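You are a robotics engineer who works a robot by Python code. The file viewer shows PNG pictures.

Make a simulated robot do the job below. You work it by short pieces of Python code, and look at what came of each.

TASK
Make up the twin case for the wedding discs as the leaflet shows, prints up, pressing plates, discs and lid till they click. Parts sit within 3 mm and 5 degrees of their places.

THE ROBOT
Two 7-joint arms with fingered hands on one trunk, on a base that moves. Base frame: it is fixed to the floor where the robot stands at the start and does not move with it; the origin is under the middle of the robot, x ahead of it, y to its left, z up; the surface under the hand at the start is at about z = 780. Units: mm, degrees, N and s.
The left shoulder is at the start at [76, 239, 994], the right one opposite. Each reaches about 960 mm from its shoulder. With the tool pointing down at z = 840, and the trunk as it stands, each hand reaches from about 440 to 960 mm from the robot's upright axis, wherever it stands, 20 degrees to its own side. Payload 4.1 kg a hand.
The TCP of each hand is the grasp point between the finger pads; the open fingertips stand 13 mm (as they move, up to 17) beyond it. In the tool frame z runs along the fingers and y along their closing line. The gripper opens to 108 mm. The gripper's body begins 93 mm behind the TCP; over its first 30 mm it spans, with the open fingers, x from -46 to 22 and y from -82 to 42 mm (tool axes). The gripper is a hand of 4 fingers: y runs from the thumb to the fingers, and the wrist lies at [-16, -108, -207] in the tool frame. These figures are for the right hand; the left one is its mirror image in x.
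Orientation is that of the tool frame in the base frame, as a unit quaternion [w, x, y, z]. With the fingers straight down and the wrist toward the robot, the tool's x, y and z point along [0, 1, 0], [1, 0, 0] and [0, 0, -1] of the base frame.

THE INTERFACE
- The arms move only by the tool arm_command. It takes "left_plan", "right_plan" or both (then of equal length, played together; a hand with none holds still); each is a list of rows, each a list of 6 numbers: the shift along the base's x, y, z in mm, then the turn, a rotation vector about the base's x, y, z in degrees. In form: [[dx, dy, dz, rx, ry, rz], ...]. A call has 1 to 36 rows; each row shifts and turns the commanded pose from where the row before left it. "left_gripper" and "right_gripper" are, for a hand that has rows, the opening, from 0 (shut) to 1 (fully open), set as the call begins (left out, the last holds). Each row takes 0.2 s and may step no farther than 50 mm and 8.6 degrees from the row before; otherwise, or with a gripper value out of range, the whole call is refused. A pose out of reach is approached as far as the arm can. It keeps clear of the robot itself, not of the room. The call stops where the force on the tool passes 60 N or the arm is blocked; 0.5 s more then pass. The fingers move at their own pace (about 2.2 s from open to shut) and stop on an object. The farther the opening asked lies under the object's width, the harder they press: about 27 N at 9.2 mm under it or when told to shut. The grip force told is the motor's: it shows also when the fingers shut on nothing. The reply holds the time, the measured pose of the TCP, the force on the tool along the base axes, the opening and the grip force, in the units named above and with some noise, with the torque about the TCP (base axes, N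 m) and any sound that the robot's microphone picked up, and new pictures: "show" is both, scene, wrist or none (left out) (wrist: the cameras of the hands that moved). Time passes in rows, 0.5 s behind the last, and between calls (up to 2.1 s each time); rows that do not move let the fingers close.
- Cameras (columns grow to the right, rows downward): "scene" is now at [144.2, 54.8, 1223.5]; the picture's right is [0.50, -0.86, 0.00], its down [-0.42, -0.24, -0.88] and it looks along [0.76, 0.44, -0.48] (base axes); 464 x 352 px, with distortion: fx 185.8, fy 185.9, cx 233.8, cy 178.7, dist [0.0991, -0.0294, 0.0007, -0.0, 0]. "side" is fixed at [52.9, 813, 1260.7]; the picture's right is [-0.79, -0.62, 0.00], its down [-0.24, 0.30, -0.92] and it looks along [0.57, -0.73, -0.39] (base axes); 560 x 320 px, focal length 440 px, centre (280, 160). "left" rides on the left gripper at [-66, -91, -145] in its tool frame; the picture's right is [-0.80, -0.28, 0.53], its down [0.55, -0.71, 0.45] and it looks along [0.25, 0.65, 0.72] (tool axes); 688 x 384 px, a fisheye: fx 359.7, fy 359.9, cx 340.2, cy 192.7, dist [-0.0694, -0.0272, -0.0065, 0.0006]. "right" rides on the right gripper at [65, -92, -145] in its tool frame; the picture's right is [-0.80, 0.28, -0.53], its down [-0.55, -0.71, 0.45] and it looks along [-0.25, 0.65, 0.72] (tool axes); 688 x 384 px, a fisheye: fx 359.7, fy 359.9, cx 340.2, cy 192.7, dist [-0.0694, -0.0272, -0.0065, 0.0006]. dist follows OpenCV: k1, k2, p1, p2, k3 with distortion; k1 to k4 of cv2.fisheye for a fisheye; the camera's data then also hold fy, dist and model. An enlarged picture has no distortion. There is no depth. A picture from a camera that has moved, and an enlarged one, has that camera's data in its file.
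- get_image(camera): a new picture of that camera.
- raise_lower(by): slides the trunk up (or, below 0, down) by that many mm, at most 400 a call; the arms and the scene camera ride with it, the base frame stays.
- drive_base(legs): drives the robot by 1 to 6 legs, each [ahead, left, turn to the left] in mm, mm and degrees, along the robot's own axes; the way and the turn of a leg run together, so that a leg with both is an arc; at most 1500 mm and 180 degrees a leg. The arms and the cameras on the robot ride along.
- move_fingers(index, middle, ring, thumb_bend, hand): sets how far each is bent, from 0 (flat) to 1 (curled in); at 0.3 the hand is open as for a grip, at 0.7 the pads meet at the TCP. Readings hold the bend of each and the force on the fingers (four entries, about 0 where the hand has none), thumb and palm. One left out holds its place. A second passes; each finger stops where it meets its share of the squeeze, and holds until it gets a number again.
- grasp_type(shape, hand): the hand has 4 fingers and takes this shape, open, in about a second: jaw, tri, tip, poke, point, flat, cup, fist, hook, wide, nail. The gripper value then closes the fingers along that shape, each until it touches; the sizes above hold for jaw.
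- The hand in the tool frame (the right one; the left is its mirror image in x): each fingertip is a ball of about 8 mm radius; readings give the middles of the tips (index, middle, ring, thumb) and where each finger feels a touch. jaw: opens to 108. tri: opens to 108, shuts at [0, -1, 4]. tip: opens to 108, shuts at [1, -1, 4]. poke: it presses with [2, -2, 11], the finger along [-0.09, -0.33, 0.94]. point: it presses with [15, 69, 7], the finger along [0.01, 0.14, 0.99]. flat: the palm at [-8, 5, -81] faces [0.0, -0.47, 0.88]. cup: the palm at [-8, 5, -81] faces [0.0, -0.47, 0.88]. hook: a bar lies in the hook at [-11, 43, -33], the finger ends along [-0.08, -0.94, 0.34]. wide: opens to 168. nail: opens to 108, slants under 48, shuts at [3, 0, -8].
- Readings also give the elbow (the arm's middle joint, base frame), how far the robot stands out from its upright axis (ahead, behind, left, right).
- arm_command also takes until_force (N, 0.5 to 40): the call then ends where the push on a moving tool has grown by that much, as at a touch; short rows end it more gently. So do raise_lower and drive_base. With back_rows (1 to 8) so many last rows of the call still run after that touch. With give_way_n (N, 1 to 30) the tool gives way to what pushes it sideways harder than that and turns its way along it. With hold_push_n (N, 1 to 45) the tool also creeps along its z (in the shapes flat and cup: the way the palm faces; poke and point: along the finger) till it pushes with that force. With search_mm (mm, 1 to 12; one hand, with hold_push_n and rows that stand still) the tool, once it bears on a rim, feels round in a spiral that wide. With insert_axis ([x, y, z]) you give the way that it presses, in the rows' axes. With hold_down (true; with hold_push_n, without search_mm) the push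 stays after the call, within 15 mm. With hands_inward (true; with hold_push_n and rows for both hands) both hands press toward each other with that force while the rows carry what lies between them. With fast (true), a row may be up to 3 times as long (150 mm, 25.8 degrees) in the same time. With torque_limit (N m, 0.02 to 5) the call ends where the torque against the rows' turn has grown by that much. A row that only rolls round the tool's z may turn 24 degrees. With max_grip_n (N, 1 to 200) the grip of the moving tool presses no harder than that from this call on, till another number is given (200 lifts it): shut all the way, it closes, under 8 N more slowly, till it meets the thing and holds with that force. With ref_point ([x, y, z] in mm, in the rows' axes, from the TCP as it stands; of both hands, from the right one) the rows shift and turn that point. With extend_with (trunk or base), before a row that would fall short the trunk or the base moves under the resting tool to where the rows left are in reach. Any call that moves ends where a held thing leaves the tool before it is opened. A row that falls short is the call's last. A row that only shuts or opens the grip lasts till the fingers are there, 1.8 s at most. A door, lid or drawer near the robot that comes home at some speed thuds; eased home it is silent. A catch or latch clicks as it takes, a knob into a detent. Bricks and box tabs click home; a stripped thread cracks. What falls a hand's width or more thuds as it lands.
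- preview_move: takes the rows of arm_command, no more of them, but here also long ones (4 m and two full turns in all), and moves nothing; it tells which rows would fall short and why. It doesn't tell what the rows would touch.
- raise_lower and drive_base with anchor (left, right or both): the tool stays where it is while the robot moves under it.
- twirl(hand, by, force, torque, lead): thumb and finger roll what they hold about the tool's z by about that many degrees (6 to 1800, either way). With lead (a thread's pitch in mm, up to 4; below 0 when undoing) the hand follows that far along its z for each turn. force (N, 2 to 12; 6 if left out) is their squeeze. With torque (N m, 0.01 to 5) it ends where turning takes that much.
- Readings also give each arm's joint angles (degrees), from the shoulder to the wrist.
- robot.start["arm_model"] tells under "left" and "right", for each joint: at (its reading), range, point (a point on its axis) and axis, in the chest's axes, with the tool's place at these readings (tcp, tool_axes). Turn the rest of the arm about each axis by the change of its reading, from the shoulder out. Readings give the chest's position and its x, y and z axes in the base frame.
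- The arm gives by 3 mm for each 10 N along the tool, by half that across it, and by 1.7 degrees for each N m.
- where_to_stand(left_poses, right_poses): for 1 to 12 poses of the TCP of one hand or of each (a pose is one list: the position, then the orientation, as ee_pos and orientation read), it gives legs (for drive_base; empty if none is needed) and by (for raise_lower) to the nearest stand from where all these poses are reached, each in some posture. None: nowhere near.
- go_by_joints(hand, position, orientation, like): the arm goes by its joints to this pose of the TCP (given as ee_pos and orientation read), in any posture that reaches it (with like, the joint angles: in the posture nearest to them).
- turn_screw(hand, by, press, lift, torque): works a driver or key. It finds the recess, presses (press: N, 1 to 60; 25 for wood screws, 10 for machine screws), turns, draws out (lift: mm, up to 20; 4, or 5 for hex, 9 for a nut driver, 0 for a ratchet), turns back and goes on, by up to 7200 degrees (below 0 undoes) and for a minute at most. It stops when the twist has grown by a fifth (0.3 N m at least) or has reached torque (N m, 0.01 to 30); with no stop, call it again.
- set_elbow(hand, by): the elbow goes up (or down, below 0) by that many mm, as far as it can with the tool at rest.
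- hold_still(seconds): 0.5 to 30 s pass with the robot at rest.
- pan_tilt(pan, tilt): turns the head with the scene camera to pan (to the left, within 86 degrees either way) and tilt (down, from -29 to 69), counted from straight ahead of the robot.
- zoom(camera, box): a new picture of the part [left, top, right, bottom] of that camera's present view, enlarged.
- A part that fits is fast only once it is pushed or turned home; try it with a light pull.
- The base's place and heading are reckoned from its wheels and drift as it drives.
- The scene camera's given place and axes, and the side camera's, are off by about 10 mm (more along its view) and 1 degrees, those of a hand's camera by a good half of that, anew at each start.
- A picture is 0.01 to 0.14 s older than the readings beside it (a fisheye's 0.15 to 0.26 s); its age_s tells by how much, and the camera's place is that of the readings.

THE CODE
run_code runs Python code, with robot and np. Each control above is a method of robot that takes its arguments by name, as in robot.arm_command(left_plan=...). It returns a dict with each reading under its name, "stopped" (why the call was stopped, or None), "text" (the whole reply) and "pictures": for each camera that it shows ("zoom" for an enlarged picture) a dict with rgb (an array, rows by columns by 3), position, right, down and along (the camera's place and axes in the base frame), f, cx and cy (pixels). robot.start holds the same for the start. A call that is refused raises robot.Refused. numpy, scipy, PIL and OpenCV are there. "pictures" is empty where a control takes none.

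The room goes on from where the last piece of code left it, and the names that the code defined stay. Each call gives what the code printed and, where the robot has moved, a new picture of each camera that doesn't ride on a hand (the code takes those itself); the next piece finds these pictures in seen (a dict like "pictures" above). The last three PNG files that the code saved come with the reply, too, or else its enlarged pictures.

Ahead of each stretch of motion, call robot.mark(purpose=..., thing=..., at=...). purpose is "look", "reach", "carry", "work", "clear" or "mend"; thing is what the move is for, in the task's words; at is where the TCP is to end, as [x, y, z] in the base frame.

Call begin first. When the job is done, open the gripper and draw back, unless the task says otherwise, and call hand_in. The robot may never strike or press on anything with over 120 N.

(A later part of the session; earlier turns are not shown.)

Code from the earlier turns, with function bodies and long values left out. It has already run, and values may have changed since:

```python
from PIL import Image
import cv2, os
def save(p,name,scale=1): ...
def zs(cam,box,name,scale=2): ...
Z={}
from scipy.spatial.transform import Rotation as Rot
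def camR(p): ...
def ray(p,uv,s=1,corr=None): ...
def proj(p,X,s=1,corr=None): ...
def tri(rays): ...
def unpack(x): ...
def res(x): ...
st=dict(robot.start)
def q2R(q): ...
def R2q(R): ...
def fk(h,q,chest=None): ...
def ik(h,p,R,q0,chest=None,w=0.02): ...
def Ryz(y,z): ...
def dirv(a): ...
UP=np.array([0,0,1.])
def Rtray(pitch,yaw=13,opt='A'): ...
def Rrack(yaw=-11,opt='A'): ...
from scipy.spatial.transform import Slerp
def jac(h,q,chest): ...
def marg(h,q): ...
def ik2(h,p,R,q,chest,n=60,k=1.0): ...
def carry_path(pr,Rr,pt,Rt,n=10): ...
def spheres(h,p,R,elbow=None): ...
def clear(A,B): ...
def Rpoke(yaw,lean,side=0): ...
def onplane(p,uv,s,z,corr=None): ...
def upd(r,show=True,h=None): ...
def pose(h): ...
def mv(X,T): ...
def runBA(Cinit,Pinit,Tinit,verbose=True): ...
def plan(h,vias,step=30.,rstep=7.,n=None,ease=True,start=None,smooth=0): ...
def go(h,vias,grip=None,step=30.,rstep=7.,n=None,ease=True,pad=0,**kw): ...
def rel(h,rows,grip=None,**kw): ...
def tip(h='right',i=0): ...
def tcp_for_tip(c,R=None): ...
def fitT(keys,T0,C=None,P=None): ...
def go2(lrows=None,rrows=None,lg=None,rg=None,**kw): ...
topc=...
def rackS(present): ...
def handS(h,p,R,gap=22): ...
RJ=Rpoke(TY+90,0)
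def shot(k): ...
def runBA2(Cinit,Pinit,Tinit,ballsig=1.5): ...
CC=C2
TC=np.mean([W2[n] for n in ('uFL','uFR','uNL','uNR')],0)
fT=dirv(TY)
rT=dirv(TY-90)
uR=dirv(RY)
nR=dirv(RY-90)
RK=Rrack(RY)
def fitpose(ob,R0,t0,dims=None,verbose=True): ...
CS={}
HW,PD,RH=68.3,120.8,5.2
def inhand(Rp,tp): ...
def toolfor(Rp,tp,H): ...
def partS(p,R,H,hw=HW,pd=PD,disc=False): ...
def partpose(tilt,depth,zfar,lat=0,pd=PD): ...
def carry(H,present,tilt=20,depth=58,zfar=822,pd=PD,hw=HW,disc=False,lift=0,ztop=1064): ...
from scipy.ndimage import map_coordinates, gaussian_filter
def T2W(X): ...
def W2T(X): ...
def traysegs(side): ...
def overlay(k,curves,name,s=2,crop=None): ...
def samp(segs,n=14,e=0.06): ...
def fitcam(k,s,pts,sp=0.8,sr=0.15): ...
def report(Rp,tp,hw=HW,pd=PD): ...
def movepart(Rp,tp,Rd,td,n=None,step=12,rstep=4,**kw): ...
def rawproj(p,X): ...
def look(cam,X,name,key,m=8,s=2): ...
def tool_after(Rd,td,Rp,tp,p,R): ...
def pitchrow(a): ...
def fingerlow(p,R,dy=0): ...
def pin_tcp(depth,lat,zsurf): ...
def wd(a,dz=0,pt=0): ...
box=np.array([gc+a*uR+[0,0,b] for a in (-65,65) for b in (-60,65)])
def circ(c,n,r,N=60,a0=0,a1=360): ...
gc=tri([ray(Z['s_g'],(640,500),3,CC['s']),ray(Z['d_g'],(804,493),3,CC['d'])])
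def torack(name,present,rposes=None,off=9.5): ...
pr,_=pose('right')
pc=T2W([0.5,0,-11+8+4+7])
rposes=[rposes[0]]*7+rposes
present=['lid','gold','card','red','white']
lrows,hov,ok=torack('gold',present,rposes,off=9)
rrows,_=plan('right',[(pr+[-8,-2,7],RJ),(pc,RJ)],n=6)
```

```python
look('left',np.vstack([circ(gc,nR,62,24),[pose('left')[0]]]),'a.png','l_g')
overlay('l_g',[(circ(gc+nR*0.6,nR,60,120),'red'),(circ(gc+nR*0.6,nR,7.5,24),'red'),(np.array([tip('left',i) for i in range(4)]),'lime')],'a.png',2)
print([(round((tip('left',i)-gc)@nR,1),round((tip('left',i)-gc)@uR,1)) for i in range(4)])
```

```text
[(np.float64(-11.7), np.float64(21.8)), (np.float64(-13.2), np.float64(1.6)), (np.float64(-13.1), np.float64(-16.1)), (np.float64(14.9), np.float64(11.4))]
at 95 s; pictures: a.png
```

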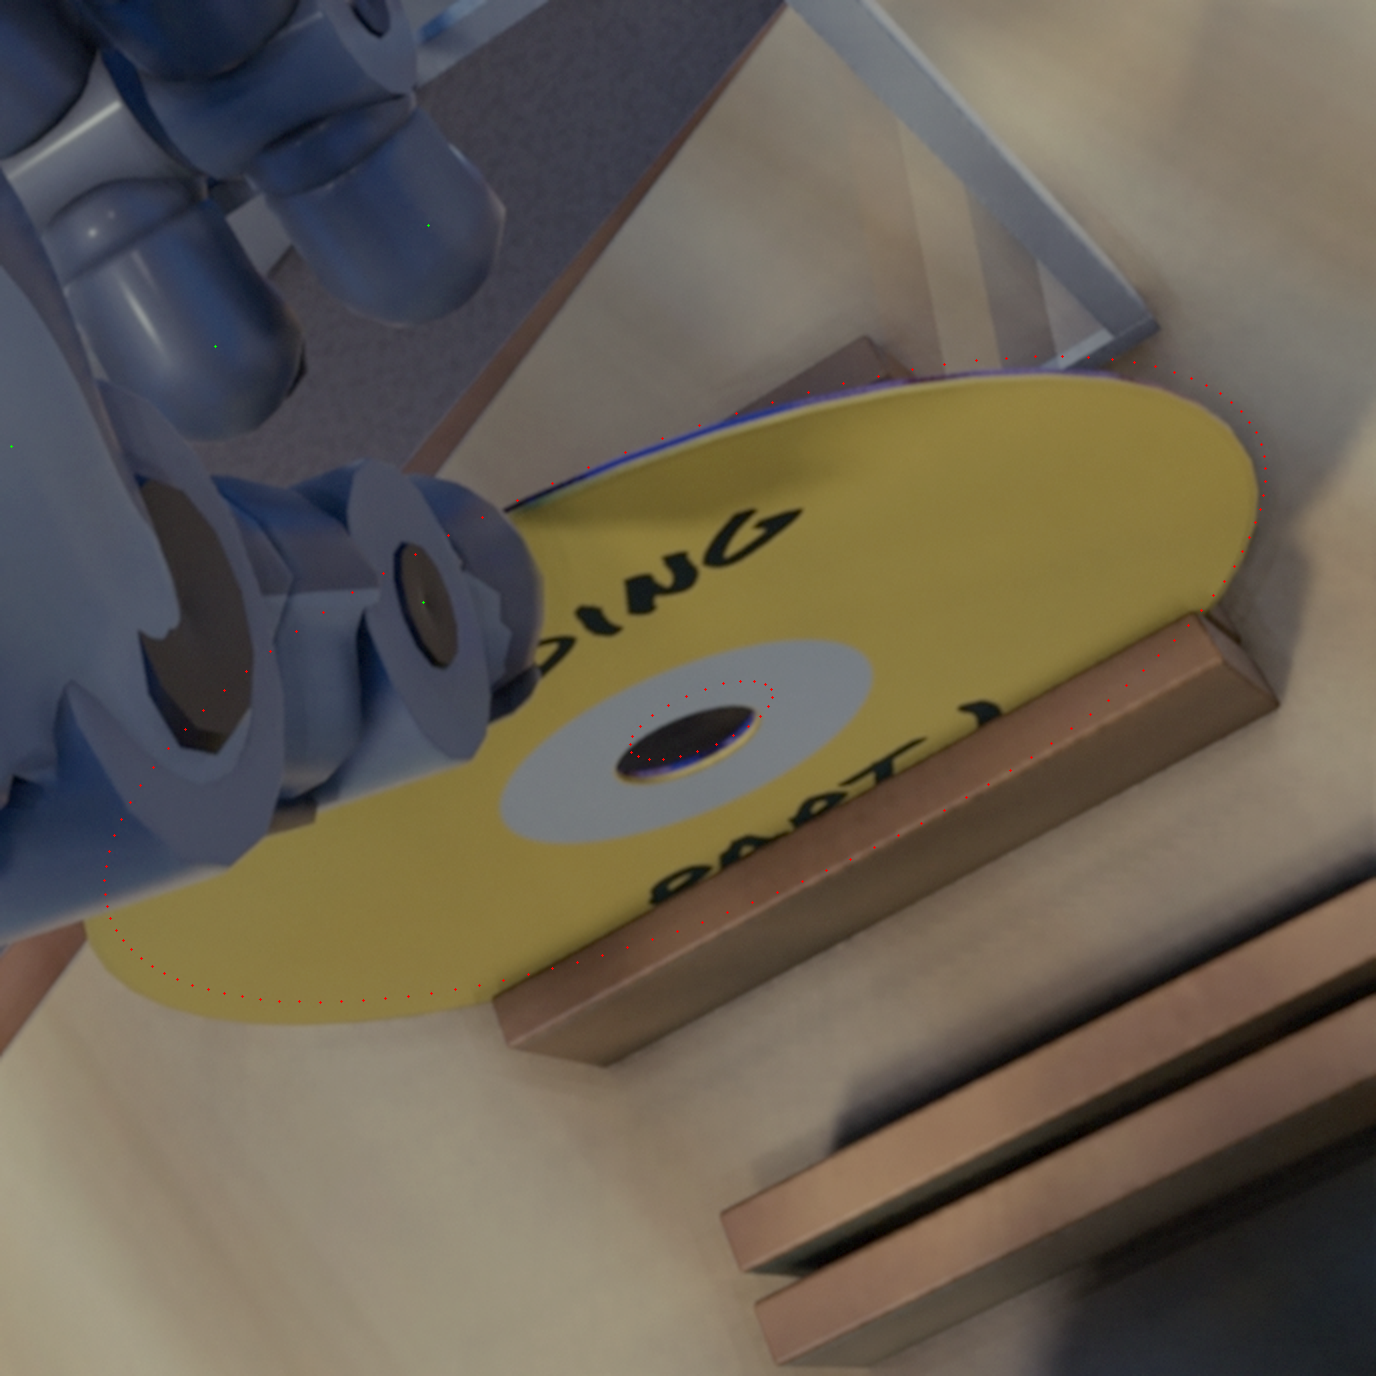

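```python
c2=onplane(Z['l_g'],(687,745),2,850.8,CC['l']); print(c2,(c2-gc)@nR,(c2-gc)@uR)
gp=gc+nR*0.8+uR*(9+((c2-gc)@uR)*0.7); gp[2]=902
STANDBY=T2W([62,112,62])
def tostandby():
    pr,_=pose('right'); return plan('right',[(pr+[0,0,14],RJ),(0.5*(pr+STANDBY)+[0,0,18],RJ),(STANDBY,RJ)],step=26)[0]
robot.mark(purpose='reach',thing='gold disc',at=gp.round(1).tolist())
lrows,_=plan('left',[([gp[0],gp[1],924],RK),(gp,RK)],step=7)
r=go2(lrows,tostandby())
r=rel('left',[[0,0,0]]*2,grip=0,max_grip_n=18)
print(st['left_fingertips'])
a=zs('left',[230,150,480,384],'a.png',2)
look('right',T2W([[-72,80,-9],[72,80,-9],[72,-80,0],[-72,-80,-9]]),'b.png','r_p1')
look('scene',T2W([[-72,80,-9],[72,80,-9],[72,-80,0],[-72,-80,-9]]),'c.png','s_p1',s=3,m=3)
```

```text
[517.1 401.1 850.8] 1.9491371443998402 -2.3373740307628292
t 98.2 stopped: None
  left [525.2, 399.0, 904.2] F [-1.3, -7.4, 5.1] gap 11.5 grip 0.0 ff [0.1, 9.4, 0.0, 0.1, 0.1, 0.0] q [123, 80, -119, 108, -94, 96, -56]
  right [639.5, 15.9, 868.0] F [-0.1, -0.6, -0.5] gap 20.3 grip 0.0 ff [0.1, 0.0, 0.0, 0.0, 0.0, 0.0] q [98, 40, -96, 68, -34, 63, 105]
  > left joints allow a turn about the tool's z of: [90.0, -250.0]
  > right joints allow a turn about the tool's z of: [70.0, -70.0]
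t 99.5 stopped: None
  left [526.8, 401.0, 901.9] F [-1.0, -0.1, -0.3] gap 0.0 grip 18.1 ff [10.0, 3.5, 4.2, 0.1, 17.1, 0.0] q [123, 80, -119, 108, -94, 95, -56]
  > left joints allow a turn about the tool's z of: [90.0, -250.0]
[[-9.6, 3.7, 3.9], [9.7, 5.5, 3.0], [27.6, 4.3, 1.4], [-1.7, -8.3, 2.6]]
at 100 s; pictures: scene, side, a.png, b.png, c.png
```

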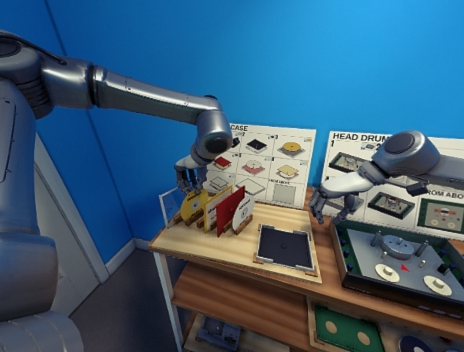

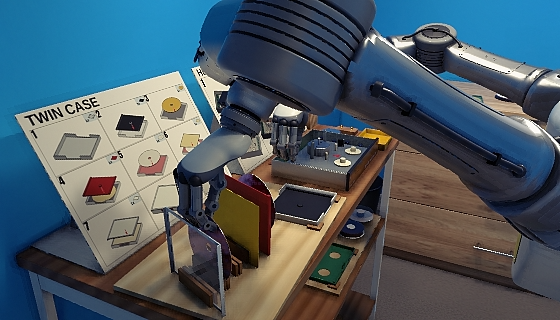

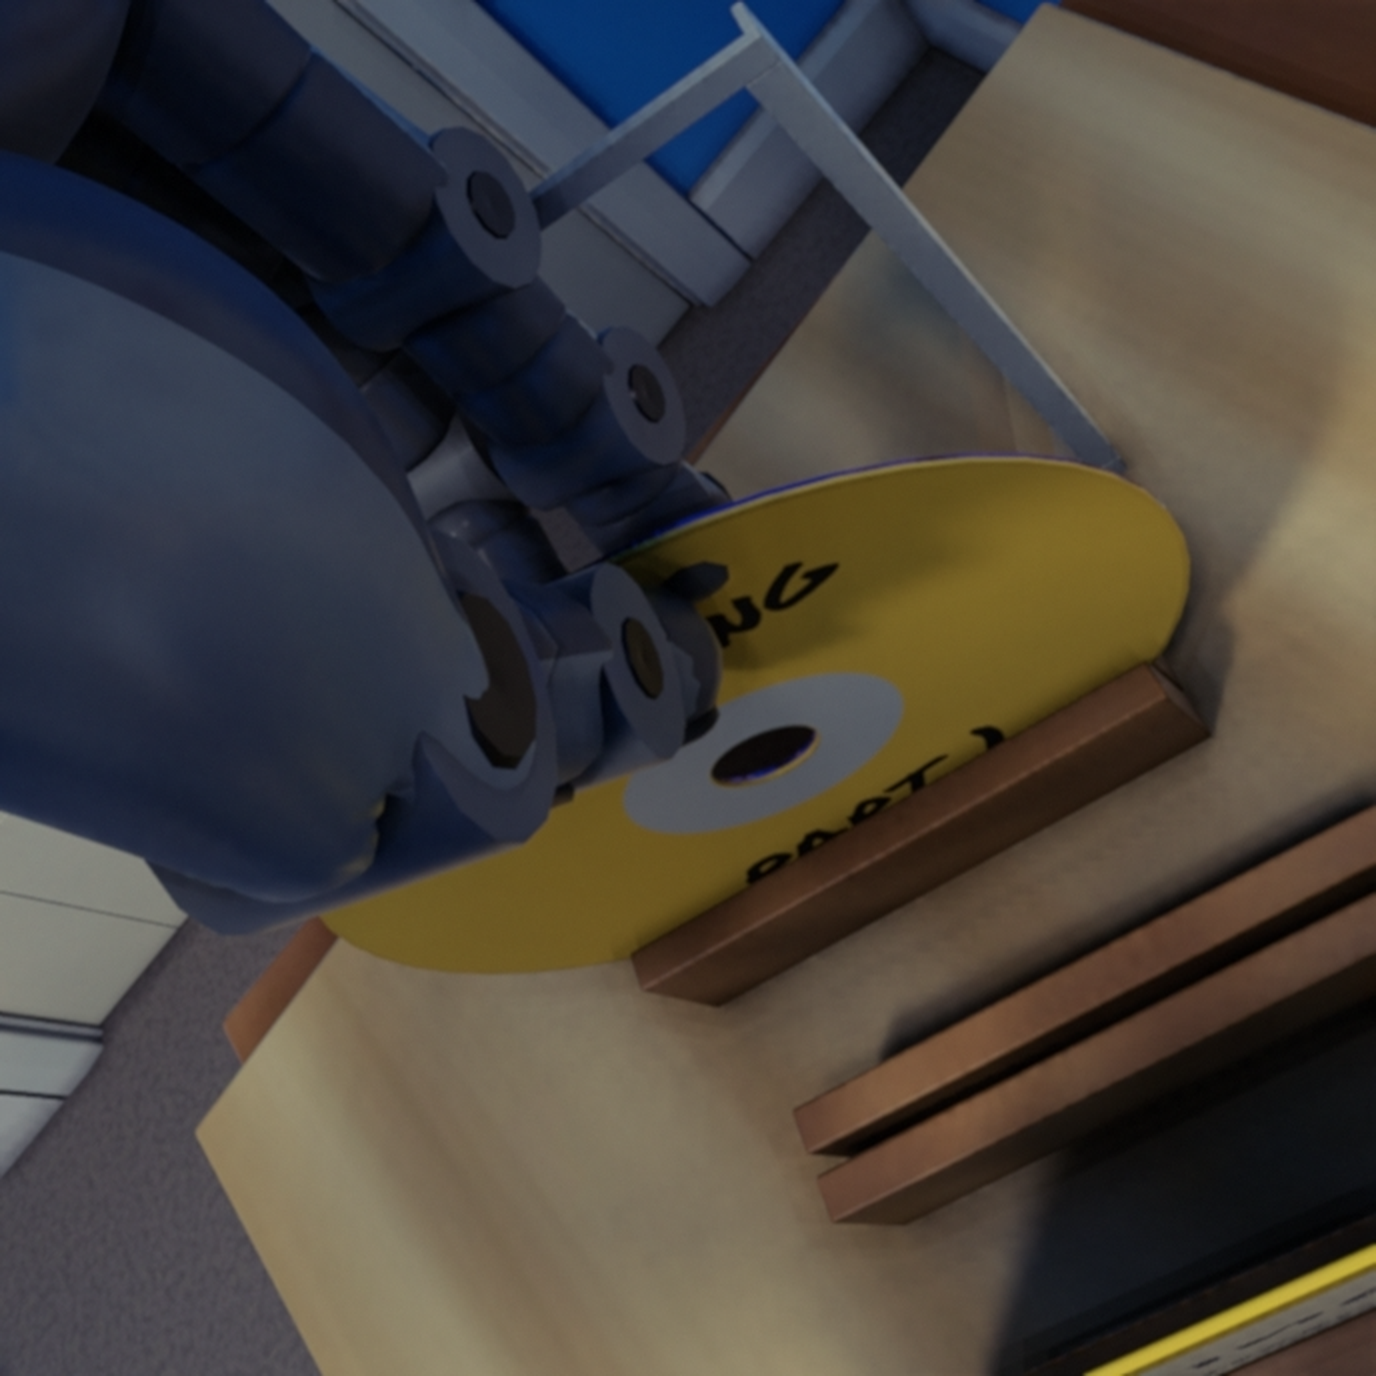

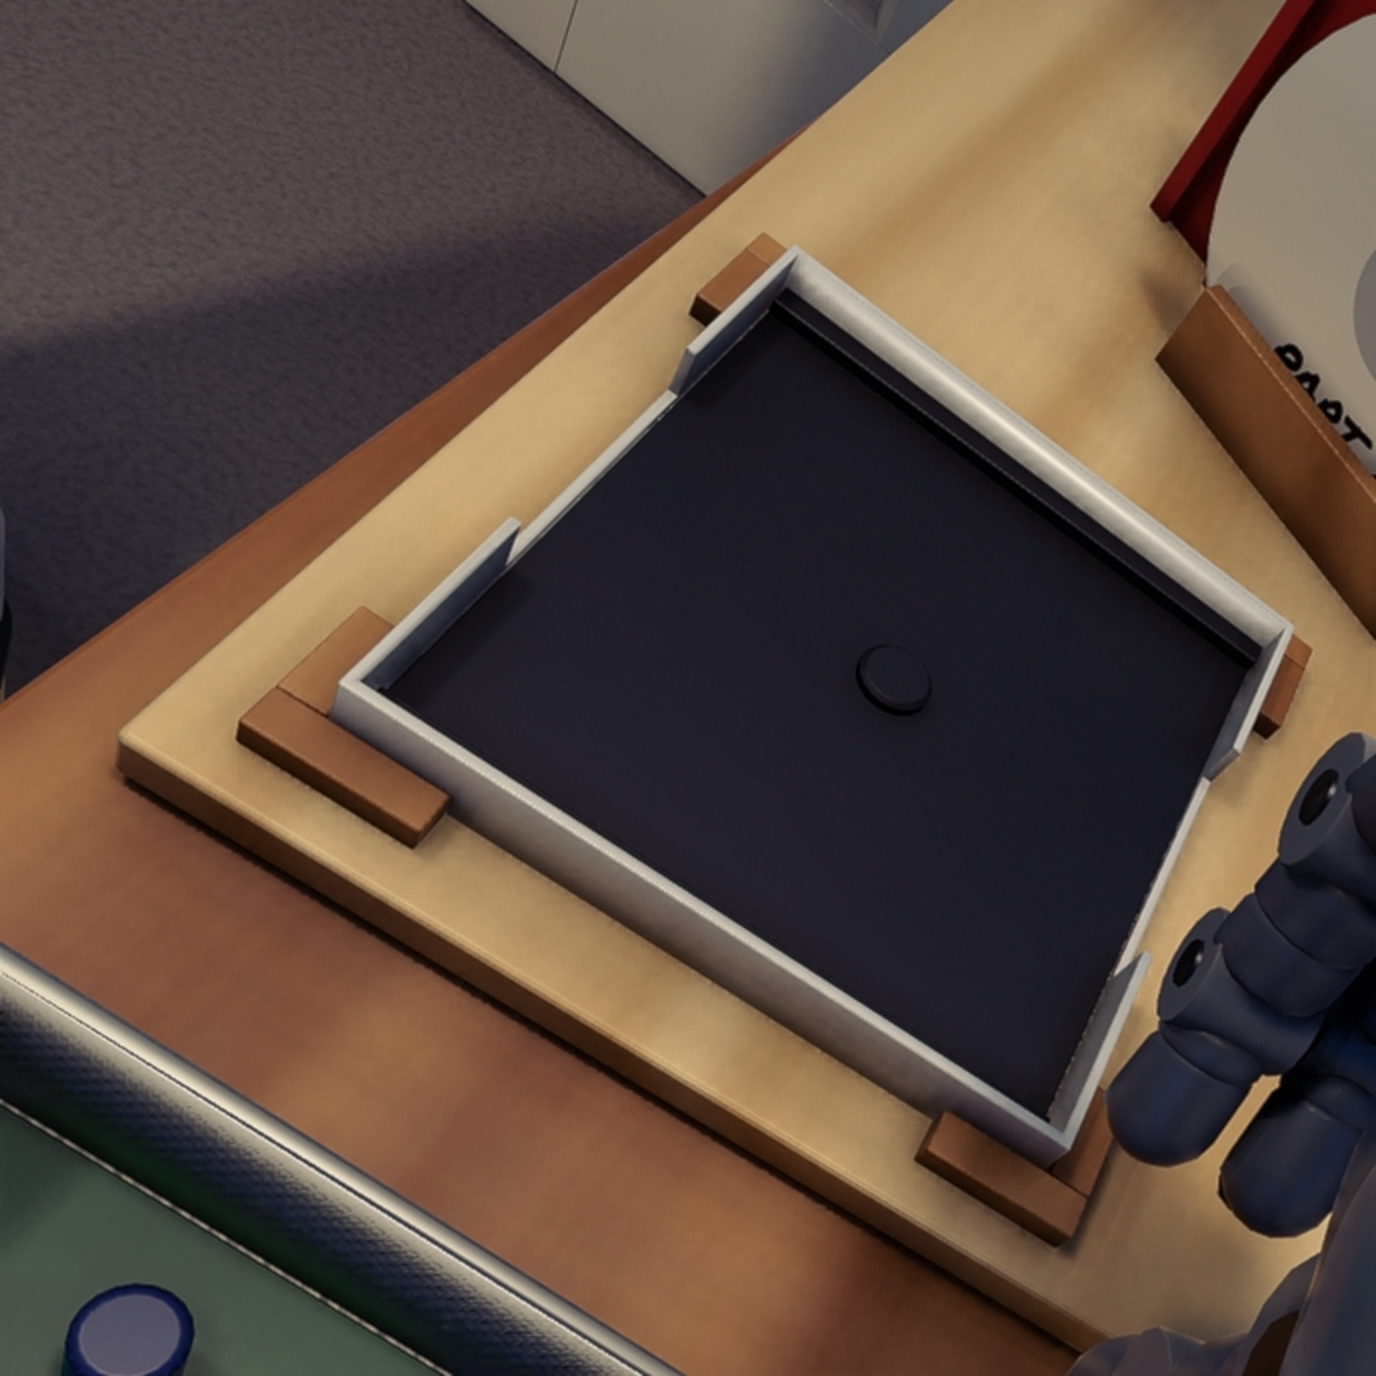

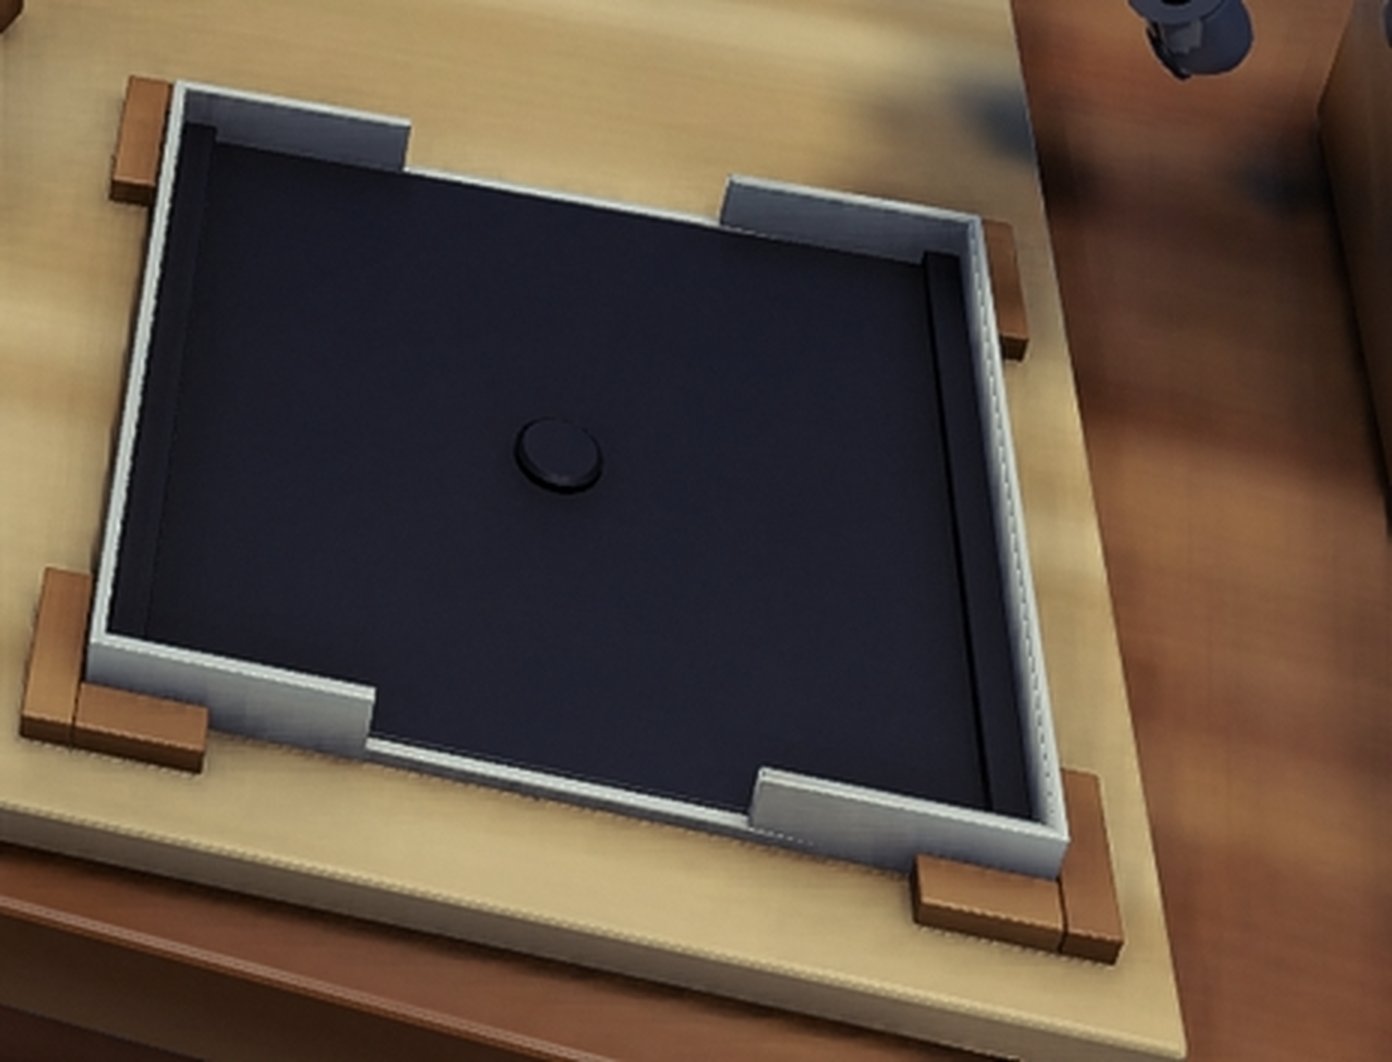

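```python
fitcam('r_p1',2,dict(kNR=(240,722),kNL=(764,232),kFL=(1312,650),kFR=(1075,1225),bNR=(118,736),uNR=(340,682),uNL=(795,246),uFL=(1294,627),uFR=(1068,1147)))
fitcam('s_p1',3,dict(kNL=(21,719),kNR=(1124,941),kFL=(130,75),kFR=(1011,223),uFL=(176,80),uFR=(979,216),uNR=(1069,838),uNL=(90,640)))
hub=tri([ray(Z['r_p1'],(897,675),2,CS['r_p1']),ray(Z['s_p1'],(560,452),3,CS['s_p1'])]); print('hub',W2T(hub))
for n,a,b in [('ribFL',(1258,660),(215,126)),]: print(n,W2T(tri([ray(Z['r_p1'],a,2,CS['r_p1']),ray(Z['s_p1'],b,3,CS['s_p1'])])))
for u in [(185,124),(215,126),(215,141),(925,253),(958,256),(922,266)]:
    o,d_=ray(Z['s_p1'],u,3,CS['s_p1']); t=(60.6-(o-TC)@fT)/(d_@fT); print(u,W2T(o+t*d_))
Z['d_chk']=zs('side',[262,172,352,238],'a.png',3)
a=Z['d_chk']['rgb'].astype(np.float32).mean(2); b=Z['d_h2']['rgb'].astype(np.float32).mean(2)
for y0,y1,x0,x1 in [(235,300,270,380),(100,160,405,485)]: print(cv2.phaseCorrelate(b[y0:y1,x0:x1],a[y0:y1,x0:x1]))
look('right',T2W([[-14,14,-9],[14,14,-9],[14,-14,-9],[-14,-14,-9]]),'b.png','r_hub')
overlay('r_hub',[(circ(hub,UP,6.5,40),'red'),(circ(hub-[0,0,3],UP,7.5,40),'lime')],'b.png')
```

```text
r_p1 cam [-0.36, 0.3, -0.84, -0.08, -0.19, 0.07] res [[1, -4], [-2, 0], [0, -2], [-5, 6], [1, -5], [1, 0], [-1, 1], [1, 0], [1, 3]]
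s_p1 cam [0.02, -0.26, 0.38, -0.0, 0.05, -0.04] res [[-1, -4], [-2, 0], [-1, 3], [0, 1], [0, 1], [2, -2], [0, -1], [2, 1]]
hub [-0.4 -0.2 -8.9]
ribFL [ 60.4 -63.   -7.1]
(185, 124) [ 60.6 -68.4  -8.1]
(215, 126) [ 60.6 -63.   -7.4]
(215, 141) [ 60.6 -62.7 -11. ]
(925, 253) [60.6 62.9 -9.1]
(958, 256) [60.6 68.4 -8.5]
(922, 266) [ 60.6  63.  -12.2]
((-0.0888756938277524, 0.10280409366860965), 0.8426792927362301)
((0.4214307142584133, 0.13136961163678507), 0.9469212541977564)
at 100 s; pictures: a.png, b.png
```

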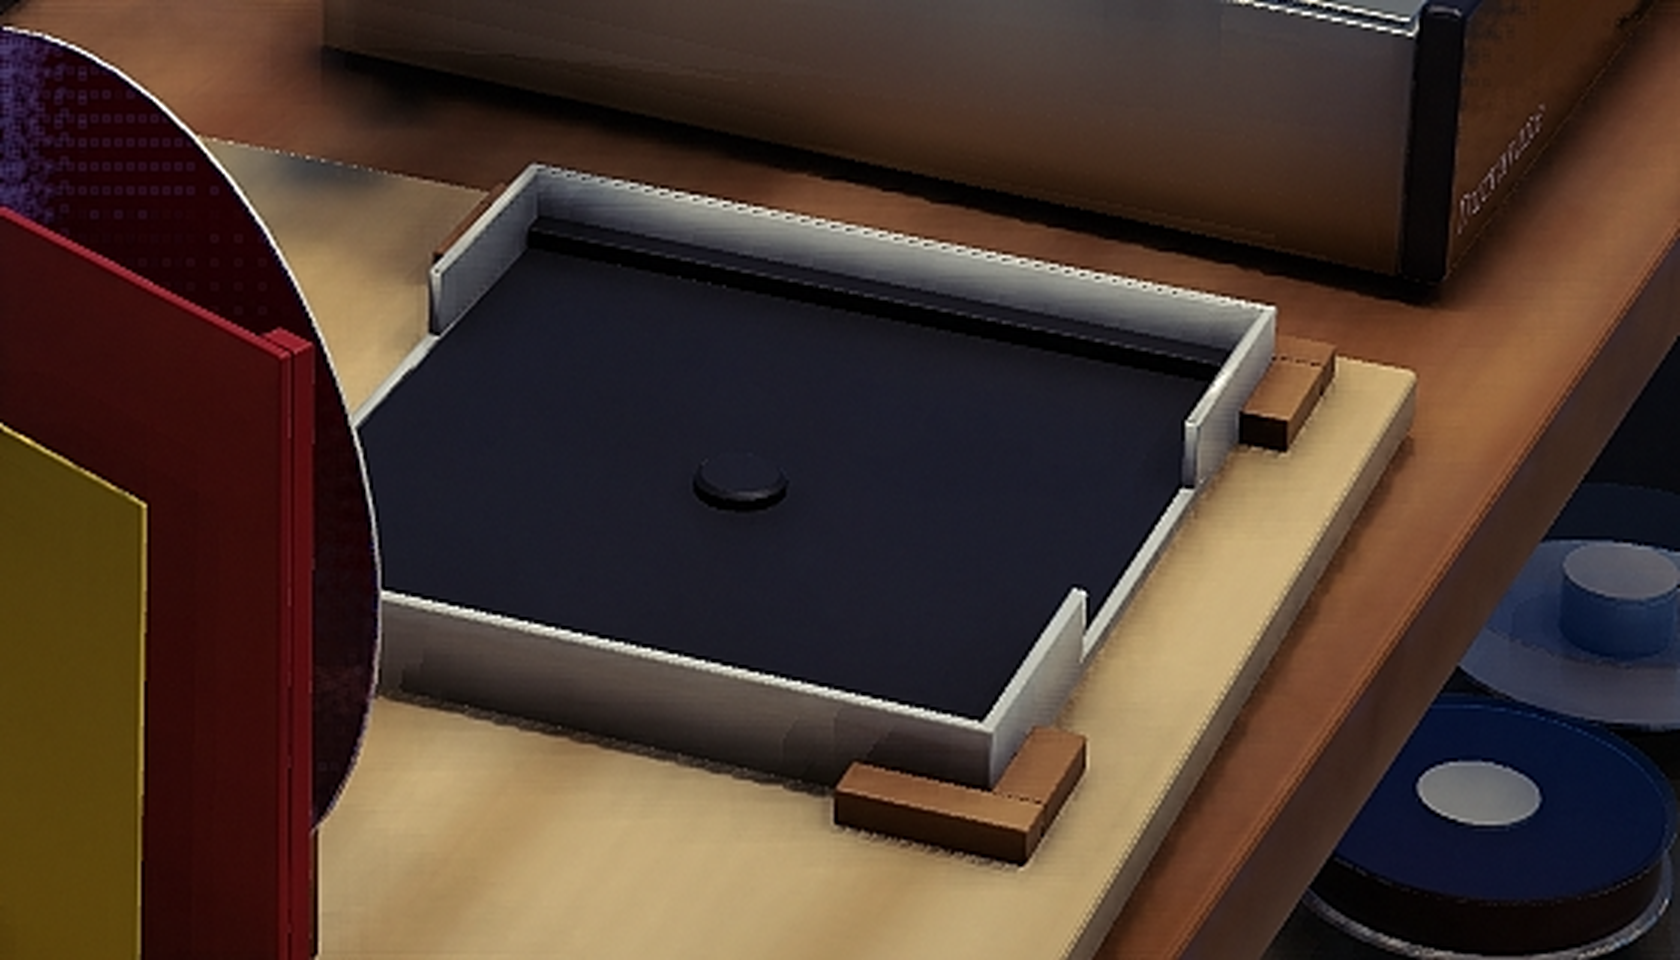

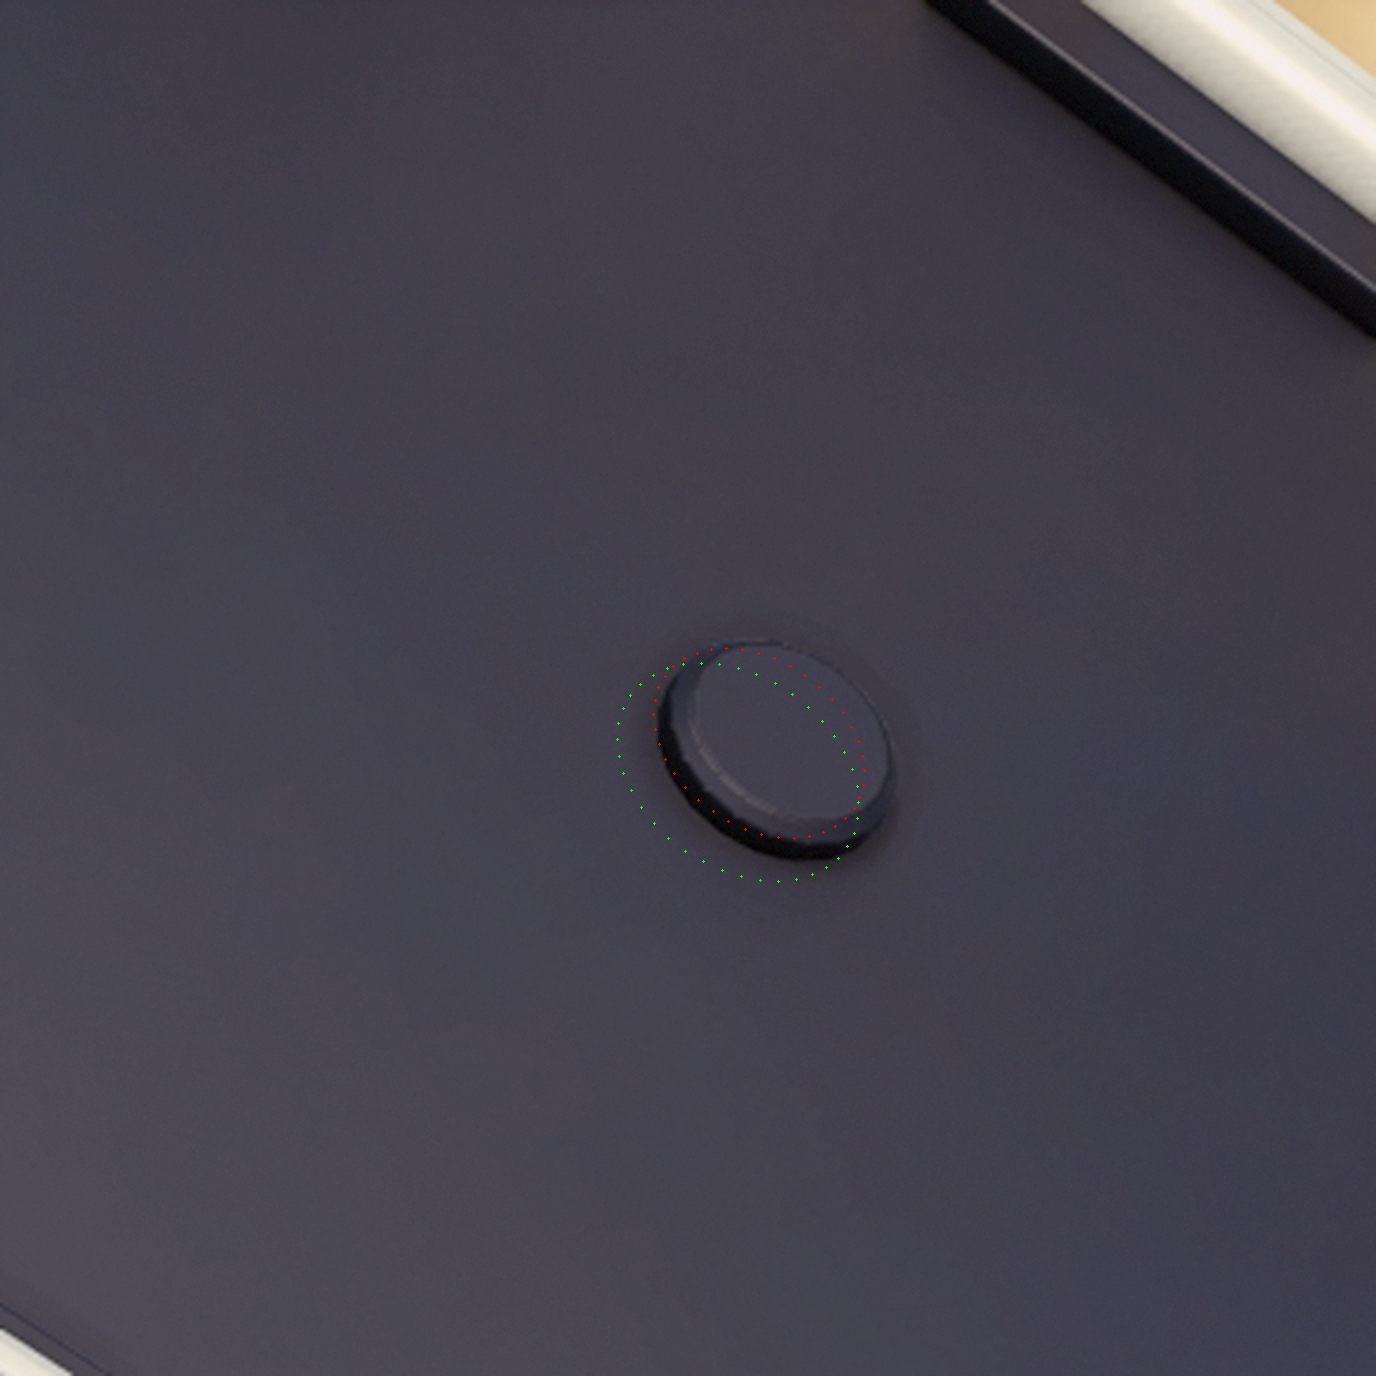

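```python
def onwall(k,u,s,lat):
    o,d_=ray(Z[k],u,s,CS.get(k,CC[k[0]])); t=(lat-(o-TC)@rT)/(d_@rT); return W2T(o+t*d_)
def profile(k,lat,depths,z0=3,z1=-15,name='a.png'):
    """unwrap a wall plane into a depth x height picture"""
    dd=np.arange(depths[0],depths[1],0.1); zz=np.arange(z0,z1,-0.05)
    X=T2W(np.stack(np.broadcast_arrays(dd[None,:],lat,zz[:,None]),-1)); u=proj(Z[k],X,1,CS.get(k,CC[k[0]]))-0.5
    im=np.stack([map_coordinates(Z[k]['rgb'][...,c].astype(float),[u[...,1],u[...,0]],order=1) for c in range(3)],-1)
    im=(255*(im/255)**0.55).astype(np.uint8)
    for z in np.arange(np.ceil(z1),z0): im[int((z0-z)/0.05)-1,:(40 if z%5==0 else 15)]=[255,0,0]
    return im
CS['d_chk']=CS['d_k3']
Image.fromarray(np.vstack([profile('r_p1',-68.6,(-65,65)),profile('d_chk',68.6,(-65,65))])).save('a.png')
```

```text
at 100 s; pictures: a.png
```

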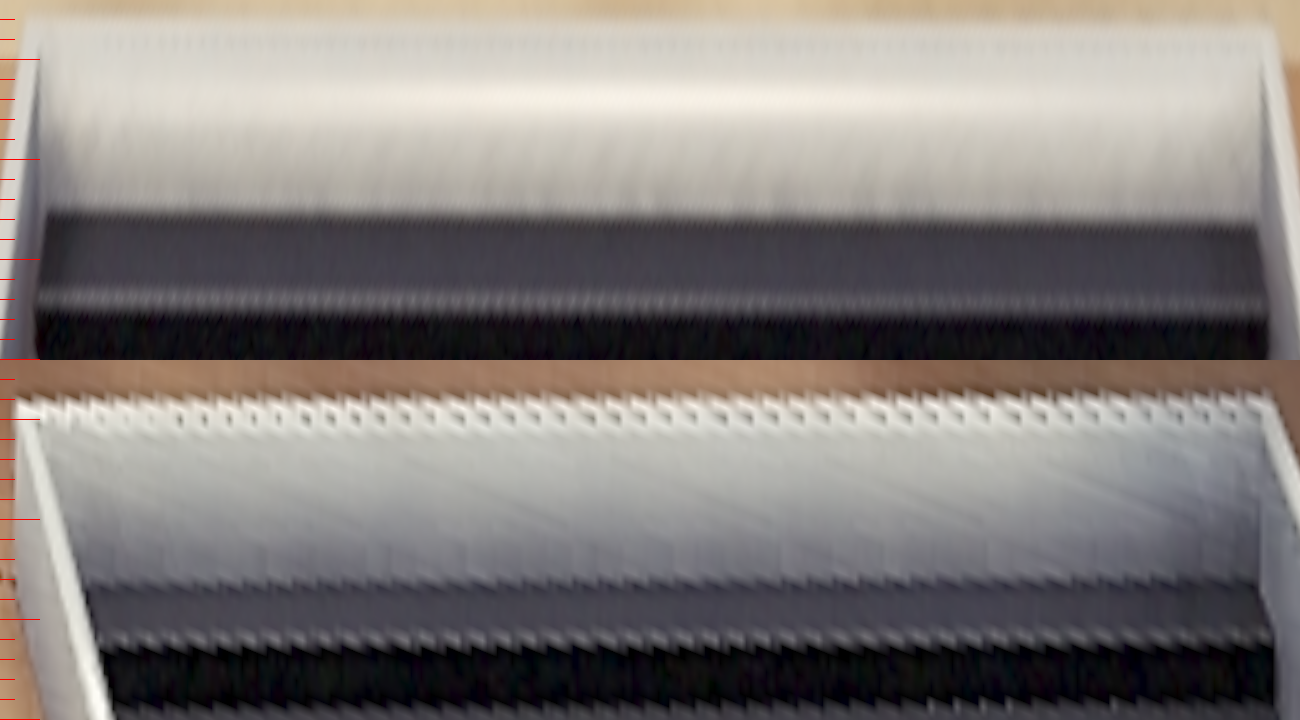

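```python
def carry(H,present,tilt=20,depth=58,zfar=822,pd=PD,hw=HW,disc=False,lift=0,ztop=1064):
    p0,R0=pose('left'); pe,Re=toolfor(*partpose(tilt,depth,zfar,pd=pd),H)
    sl=Slerp([0,1],Rot.from_matrix([R0,Re])); S=lambda s: sl(s).as_matrix()
    pre=[[0,0,z,0,0,0] for z in (5,10,15,24,32,34)]; pa=p0+[0,0,120]
    vias=[([pa[0]-6,pa[1]-0.12*(pa[1]-pe[1]),ztop],S(.12)),([0.5*(pa[0]+pe[0])-12,0.42*pa[1]+0.58*pe[1],ztop-18],S(.55)),(pe+[-4,12,70],S(.9)),(pe,Re)]
    rows,poses=plan('left',vias,step=36,rstep=7.6,start=(pa,R0))
    RS=rackS(present) if present else np.array([[0,0,0,1.]]); pr,Rr=pose('right'); rs=handS('right',pr,Rr,10)
    print(len(rows),'rack',[round(clear(np.vstack([partS(p,R,H,hw,pd,disc),handS('left',p,R,0)]),RS)) for p,R in poses])
    print('right',round(min(clear(np.vstack([partS(p,R,H,hw,pd,disc),handS('left',p,R,0)]),rs) for p,R in poses)),'lowest',[round(partS(p,R,H,hw,pd,disc)[:,2].min()) for p,R in poses][-8:],'end',pe)
    rows=pre+rows
    t=robot.preview_move(left_plan=rows)['text'].split('\n')[0]; print(t); return rows,pe,t.startswith('every')
H=(Rot.from_euler('xz',[1.5,-4],degrees=True).as_matrix(),np.array([9.,-0.5,-9]))
present=['lid','card','red','white']
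rows,pe,ok=carry(H,present,tilt=19,depth=58,zfar=816,pd=120,disc=True,ztop=1058)
if ok:
    robot.mark(purpose='carry',thing='gold disc',at=(pe-[0,0,28]).round(1).tolist())
    r=go2(rows+[[0]*6],[[0,0,0]],rg=0.05)
    print(st['left_fingertips'])
```

```text
18 rack [29, 40, 44, 33, 31, 31, 34, 34, 39, 46, 54, 58, 57, 56, 56, 62, 67, 69, 69]
right 40 lowest [948, 936, 920, 902, 882, 858, 832, 816] end [500.9 103.7 852. ]
every row is in reach
t 105.8 stopped: None
  left [500.5, 104.1, 853.1] F [0.7, 0.7, 0.6] gap 0.0 grip 18.4 ff [10.7, 3.6, 1.5, 0.0, 15.8, 0.0] q [130, 36, -115, 125, -97, 63, 125]
  right [639.0, 14.5, 867.1] F [-0.9, -0.5, 0.4] gap 6.5 grip 0.1 ff [0.0, 0.1, 0.0, 0.0, 0.1, 0.0] q [98, 40, -96, 68, -34, 63, 105]
  > left joints allow a turn about the tool's z of: [70.0, -60.0]
  > right joints allow a turn about the tool's z of: [70.0, -70.0]
[[-8.2, 5.1, 5.3], [9.7, 5.5, 3.0], [28.3, 3.0, -1.3], [-1.0, -6.7, 3.8]]
at 106 s; pictures: scene, side
```

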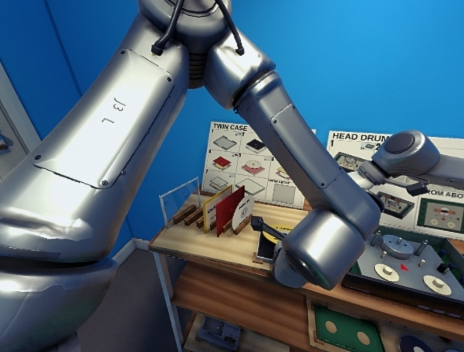

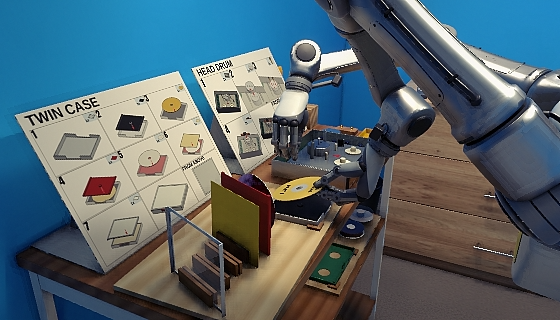

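```python
def looks(tag,zn=50):
    look('left',T2W([[-72,-80,-9],[72,-80,-9],[-60,30,zn],[64,50,0]]),'a.png','l_'+tag)
    look('right',T2W([[-72,80,-9],[72,80,-9],[-60,0,zn],[72,-80,0]]),'b.png','r_'+tag)
looks('g1')
```

```text
at 106 s; pictures: a.png, b.png
```

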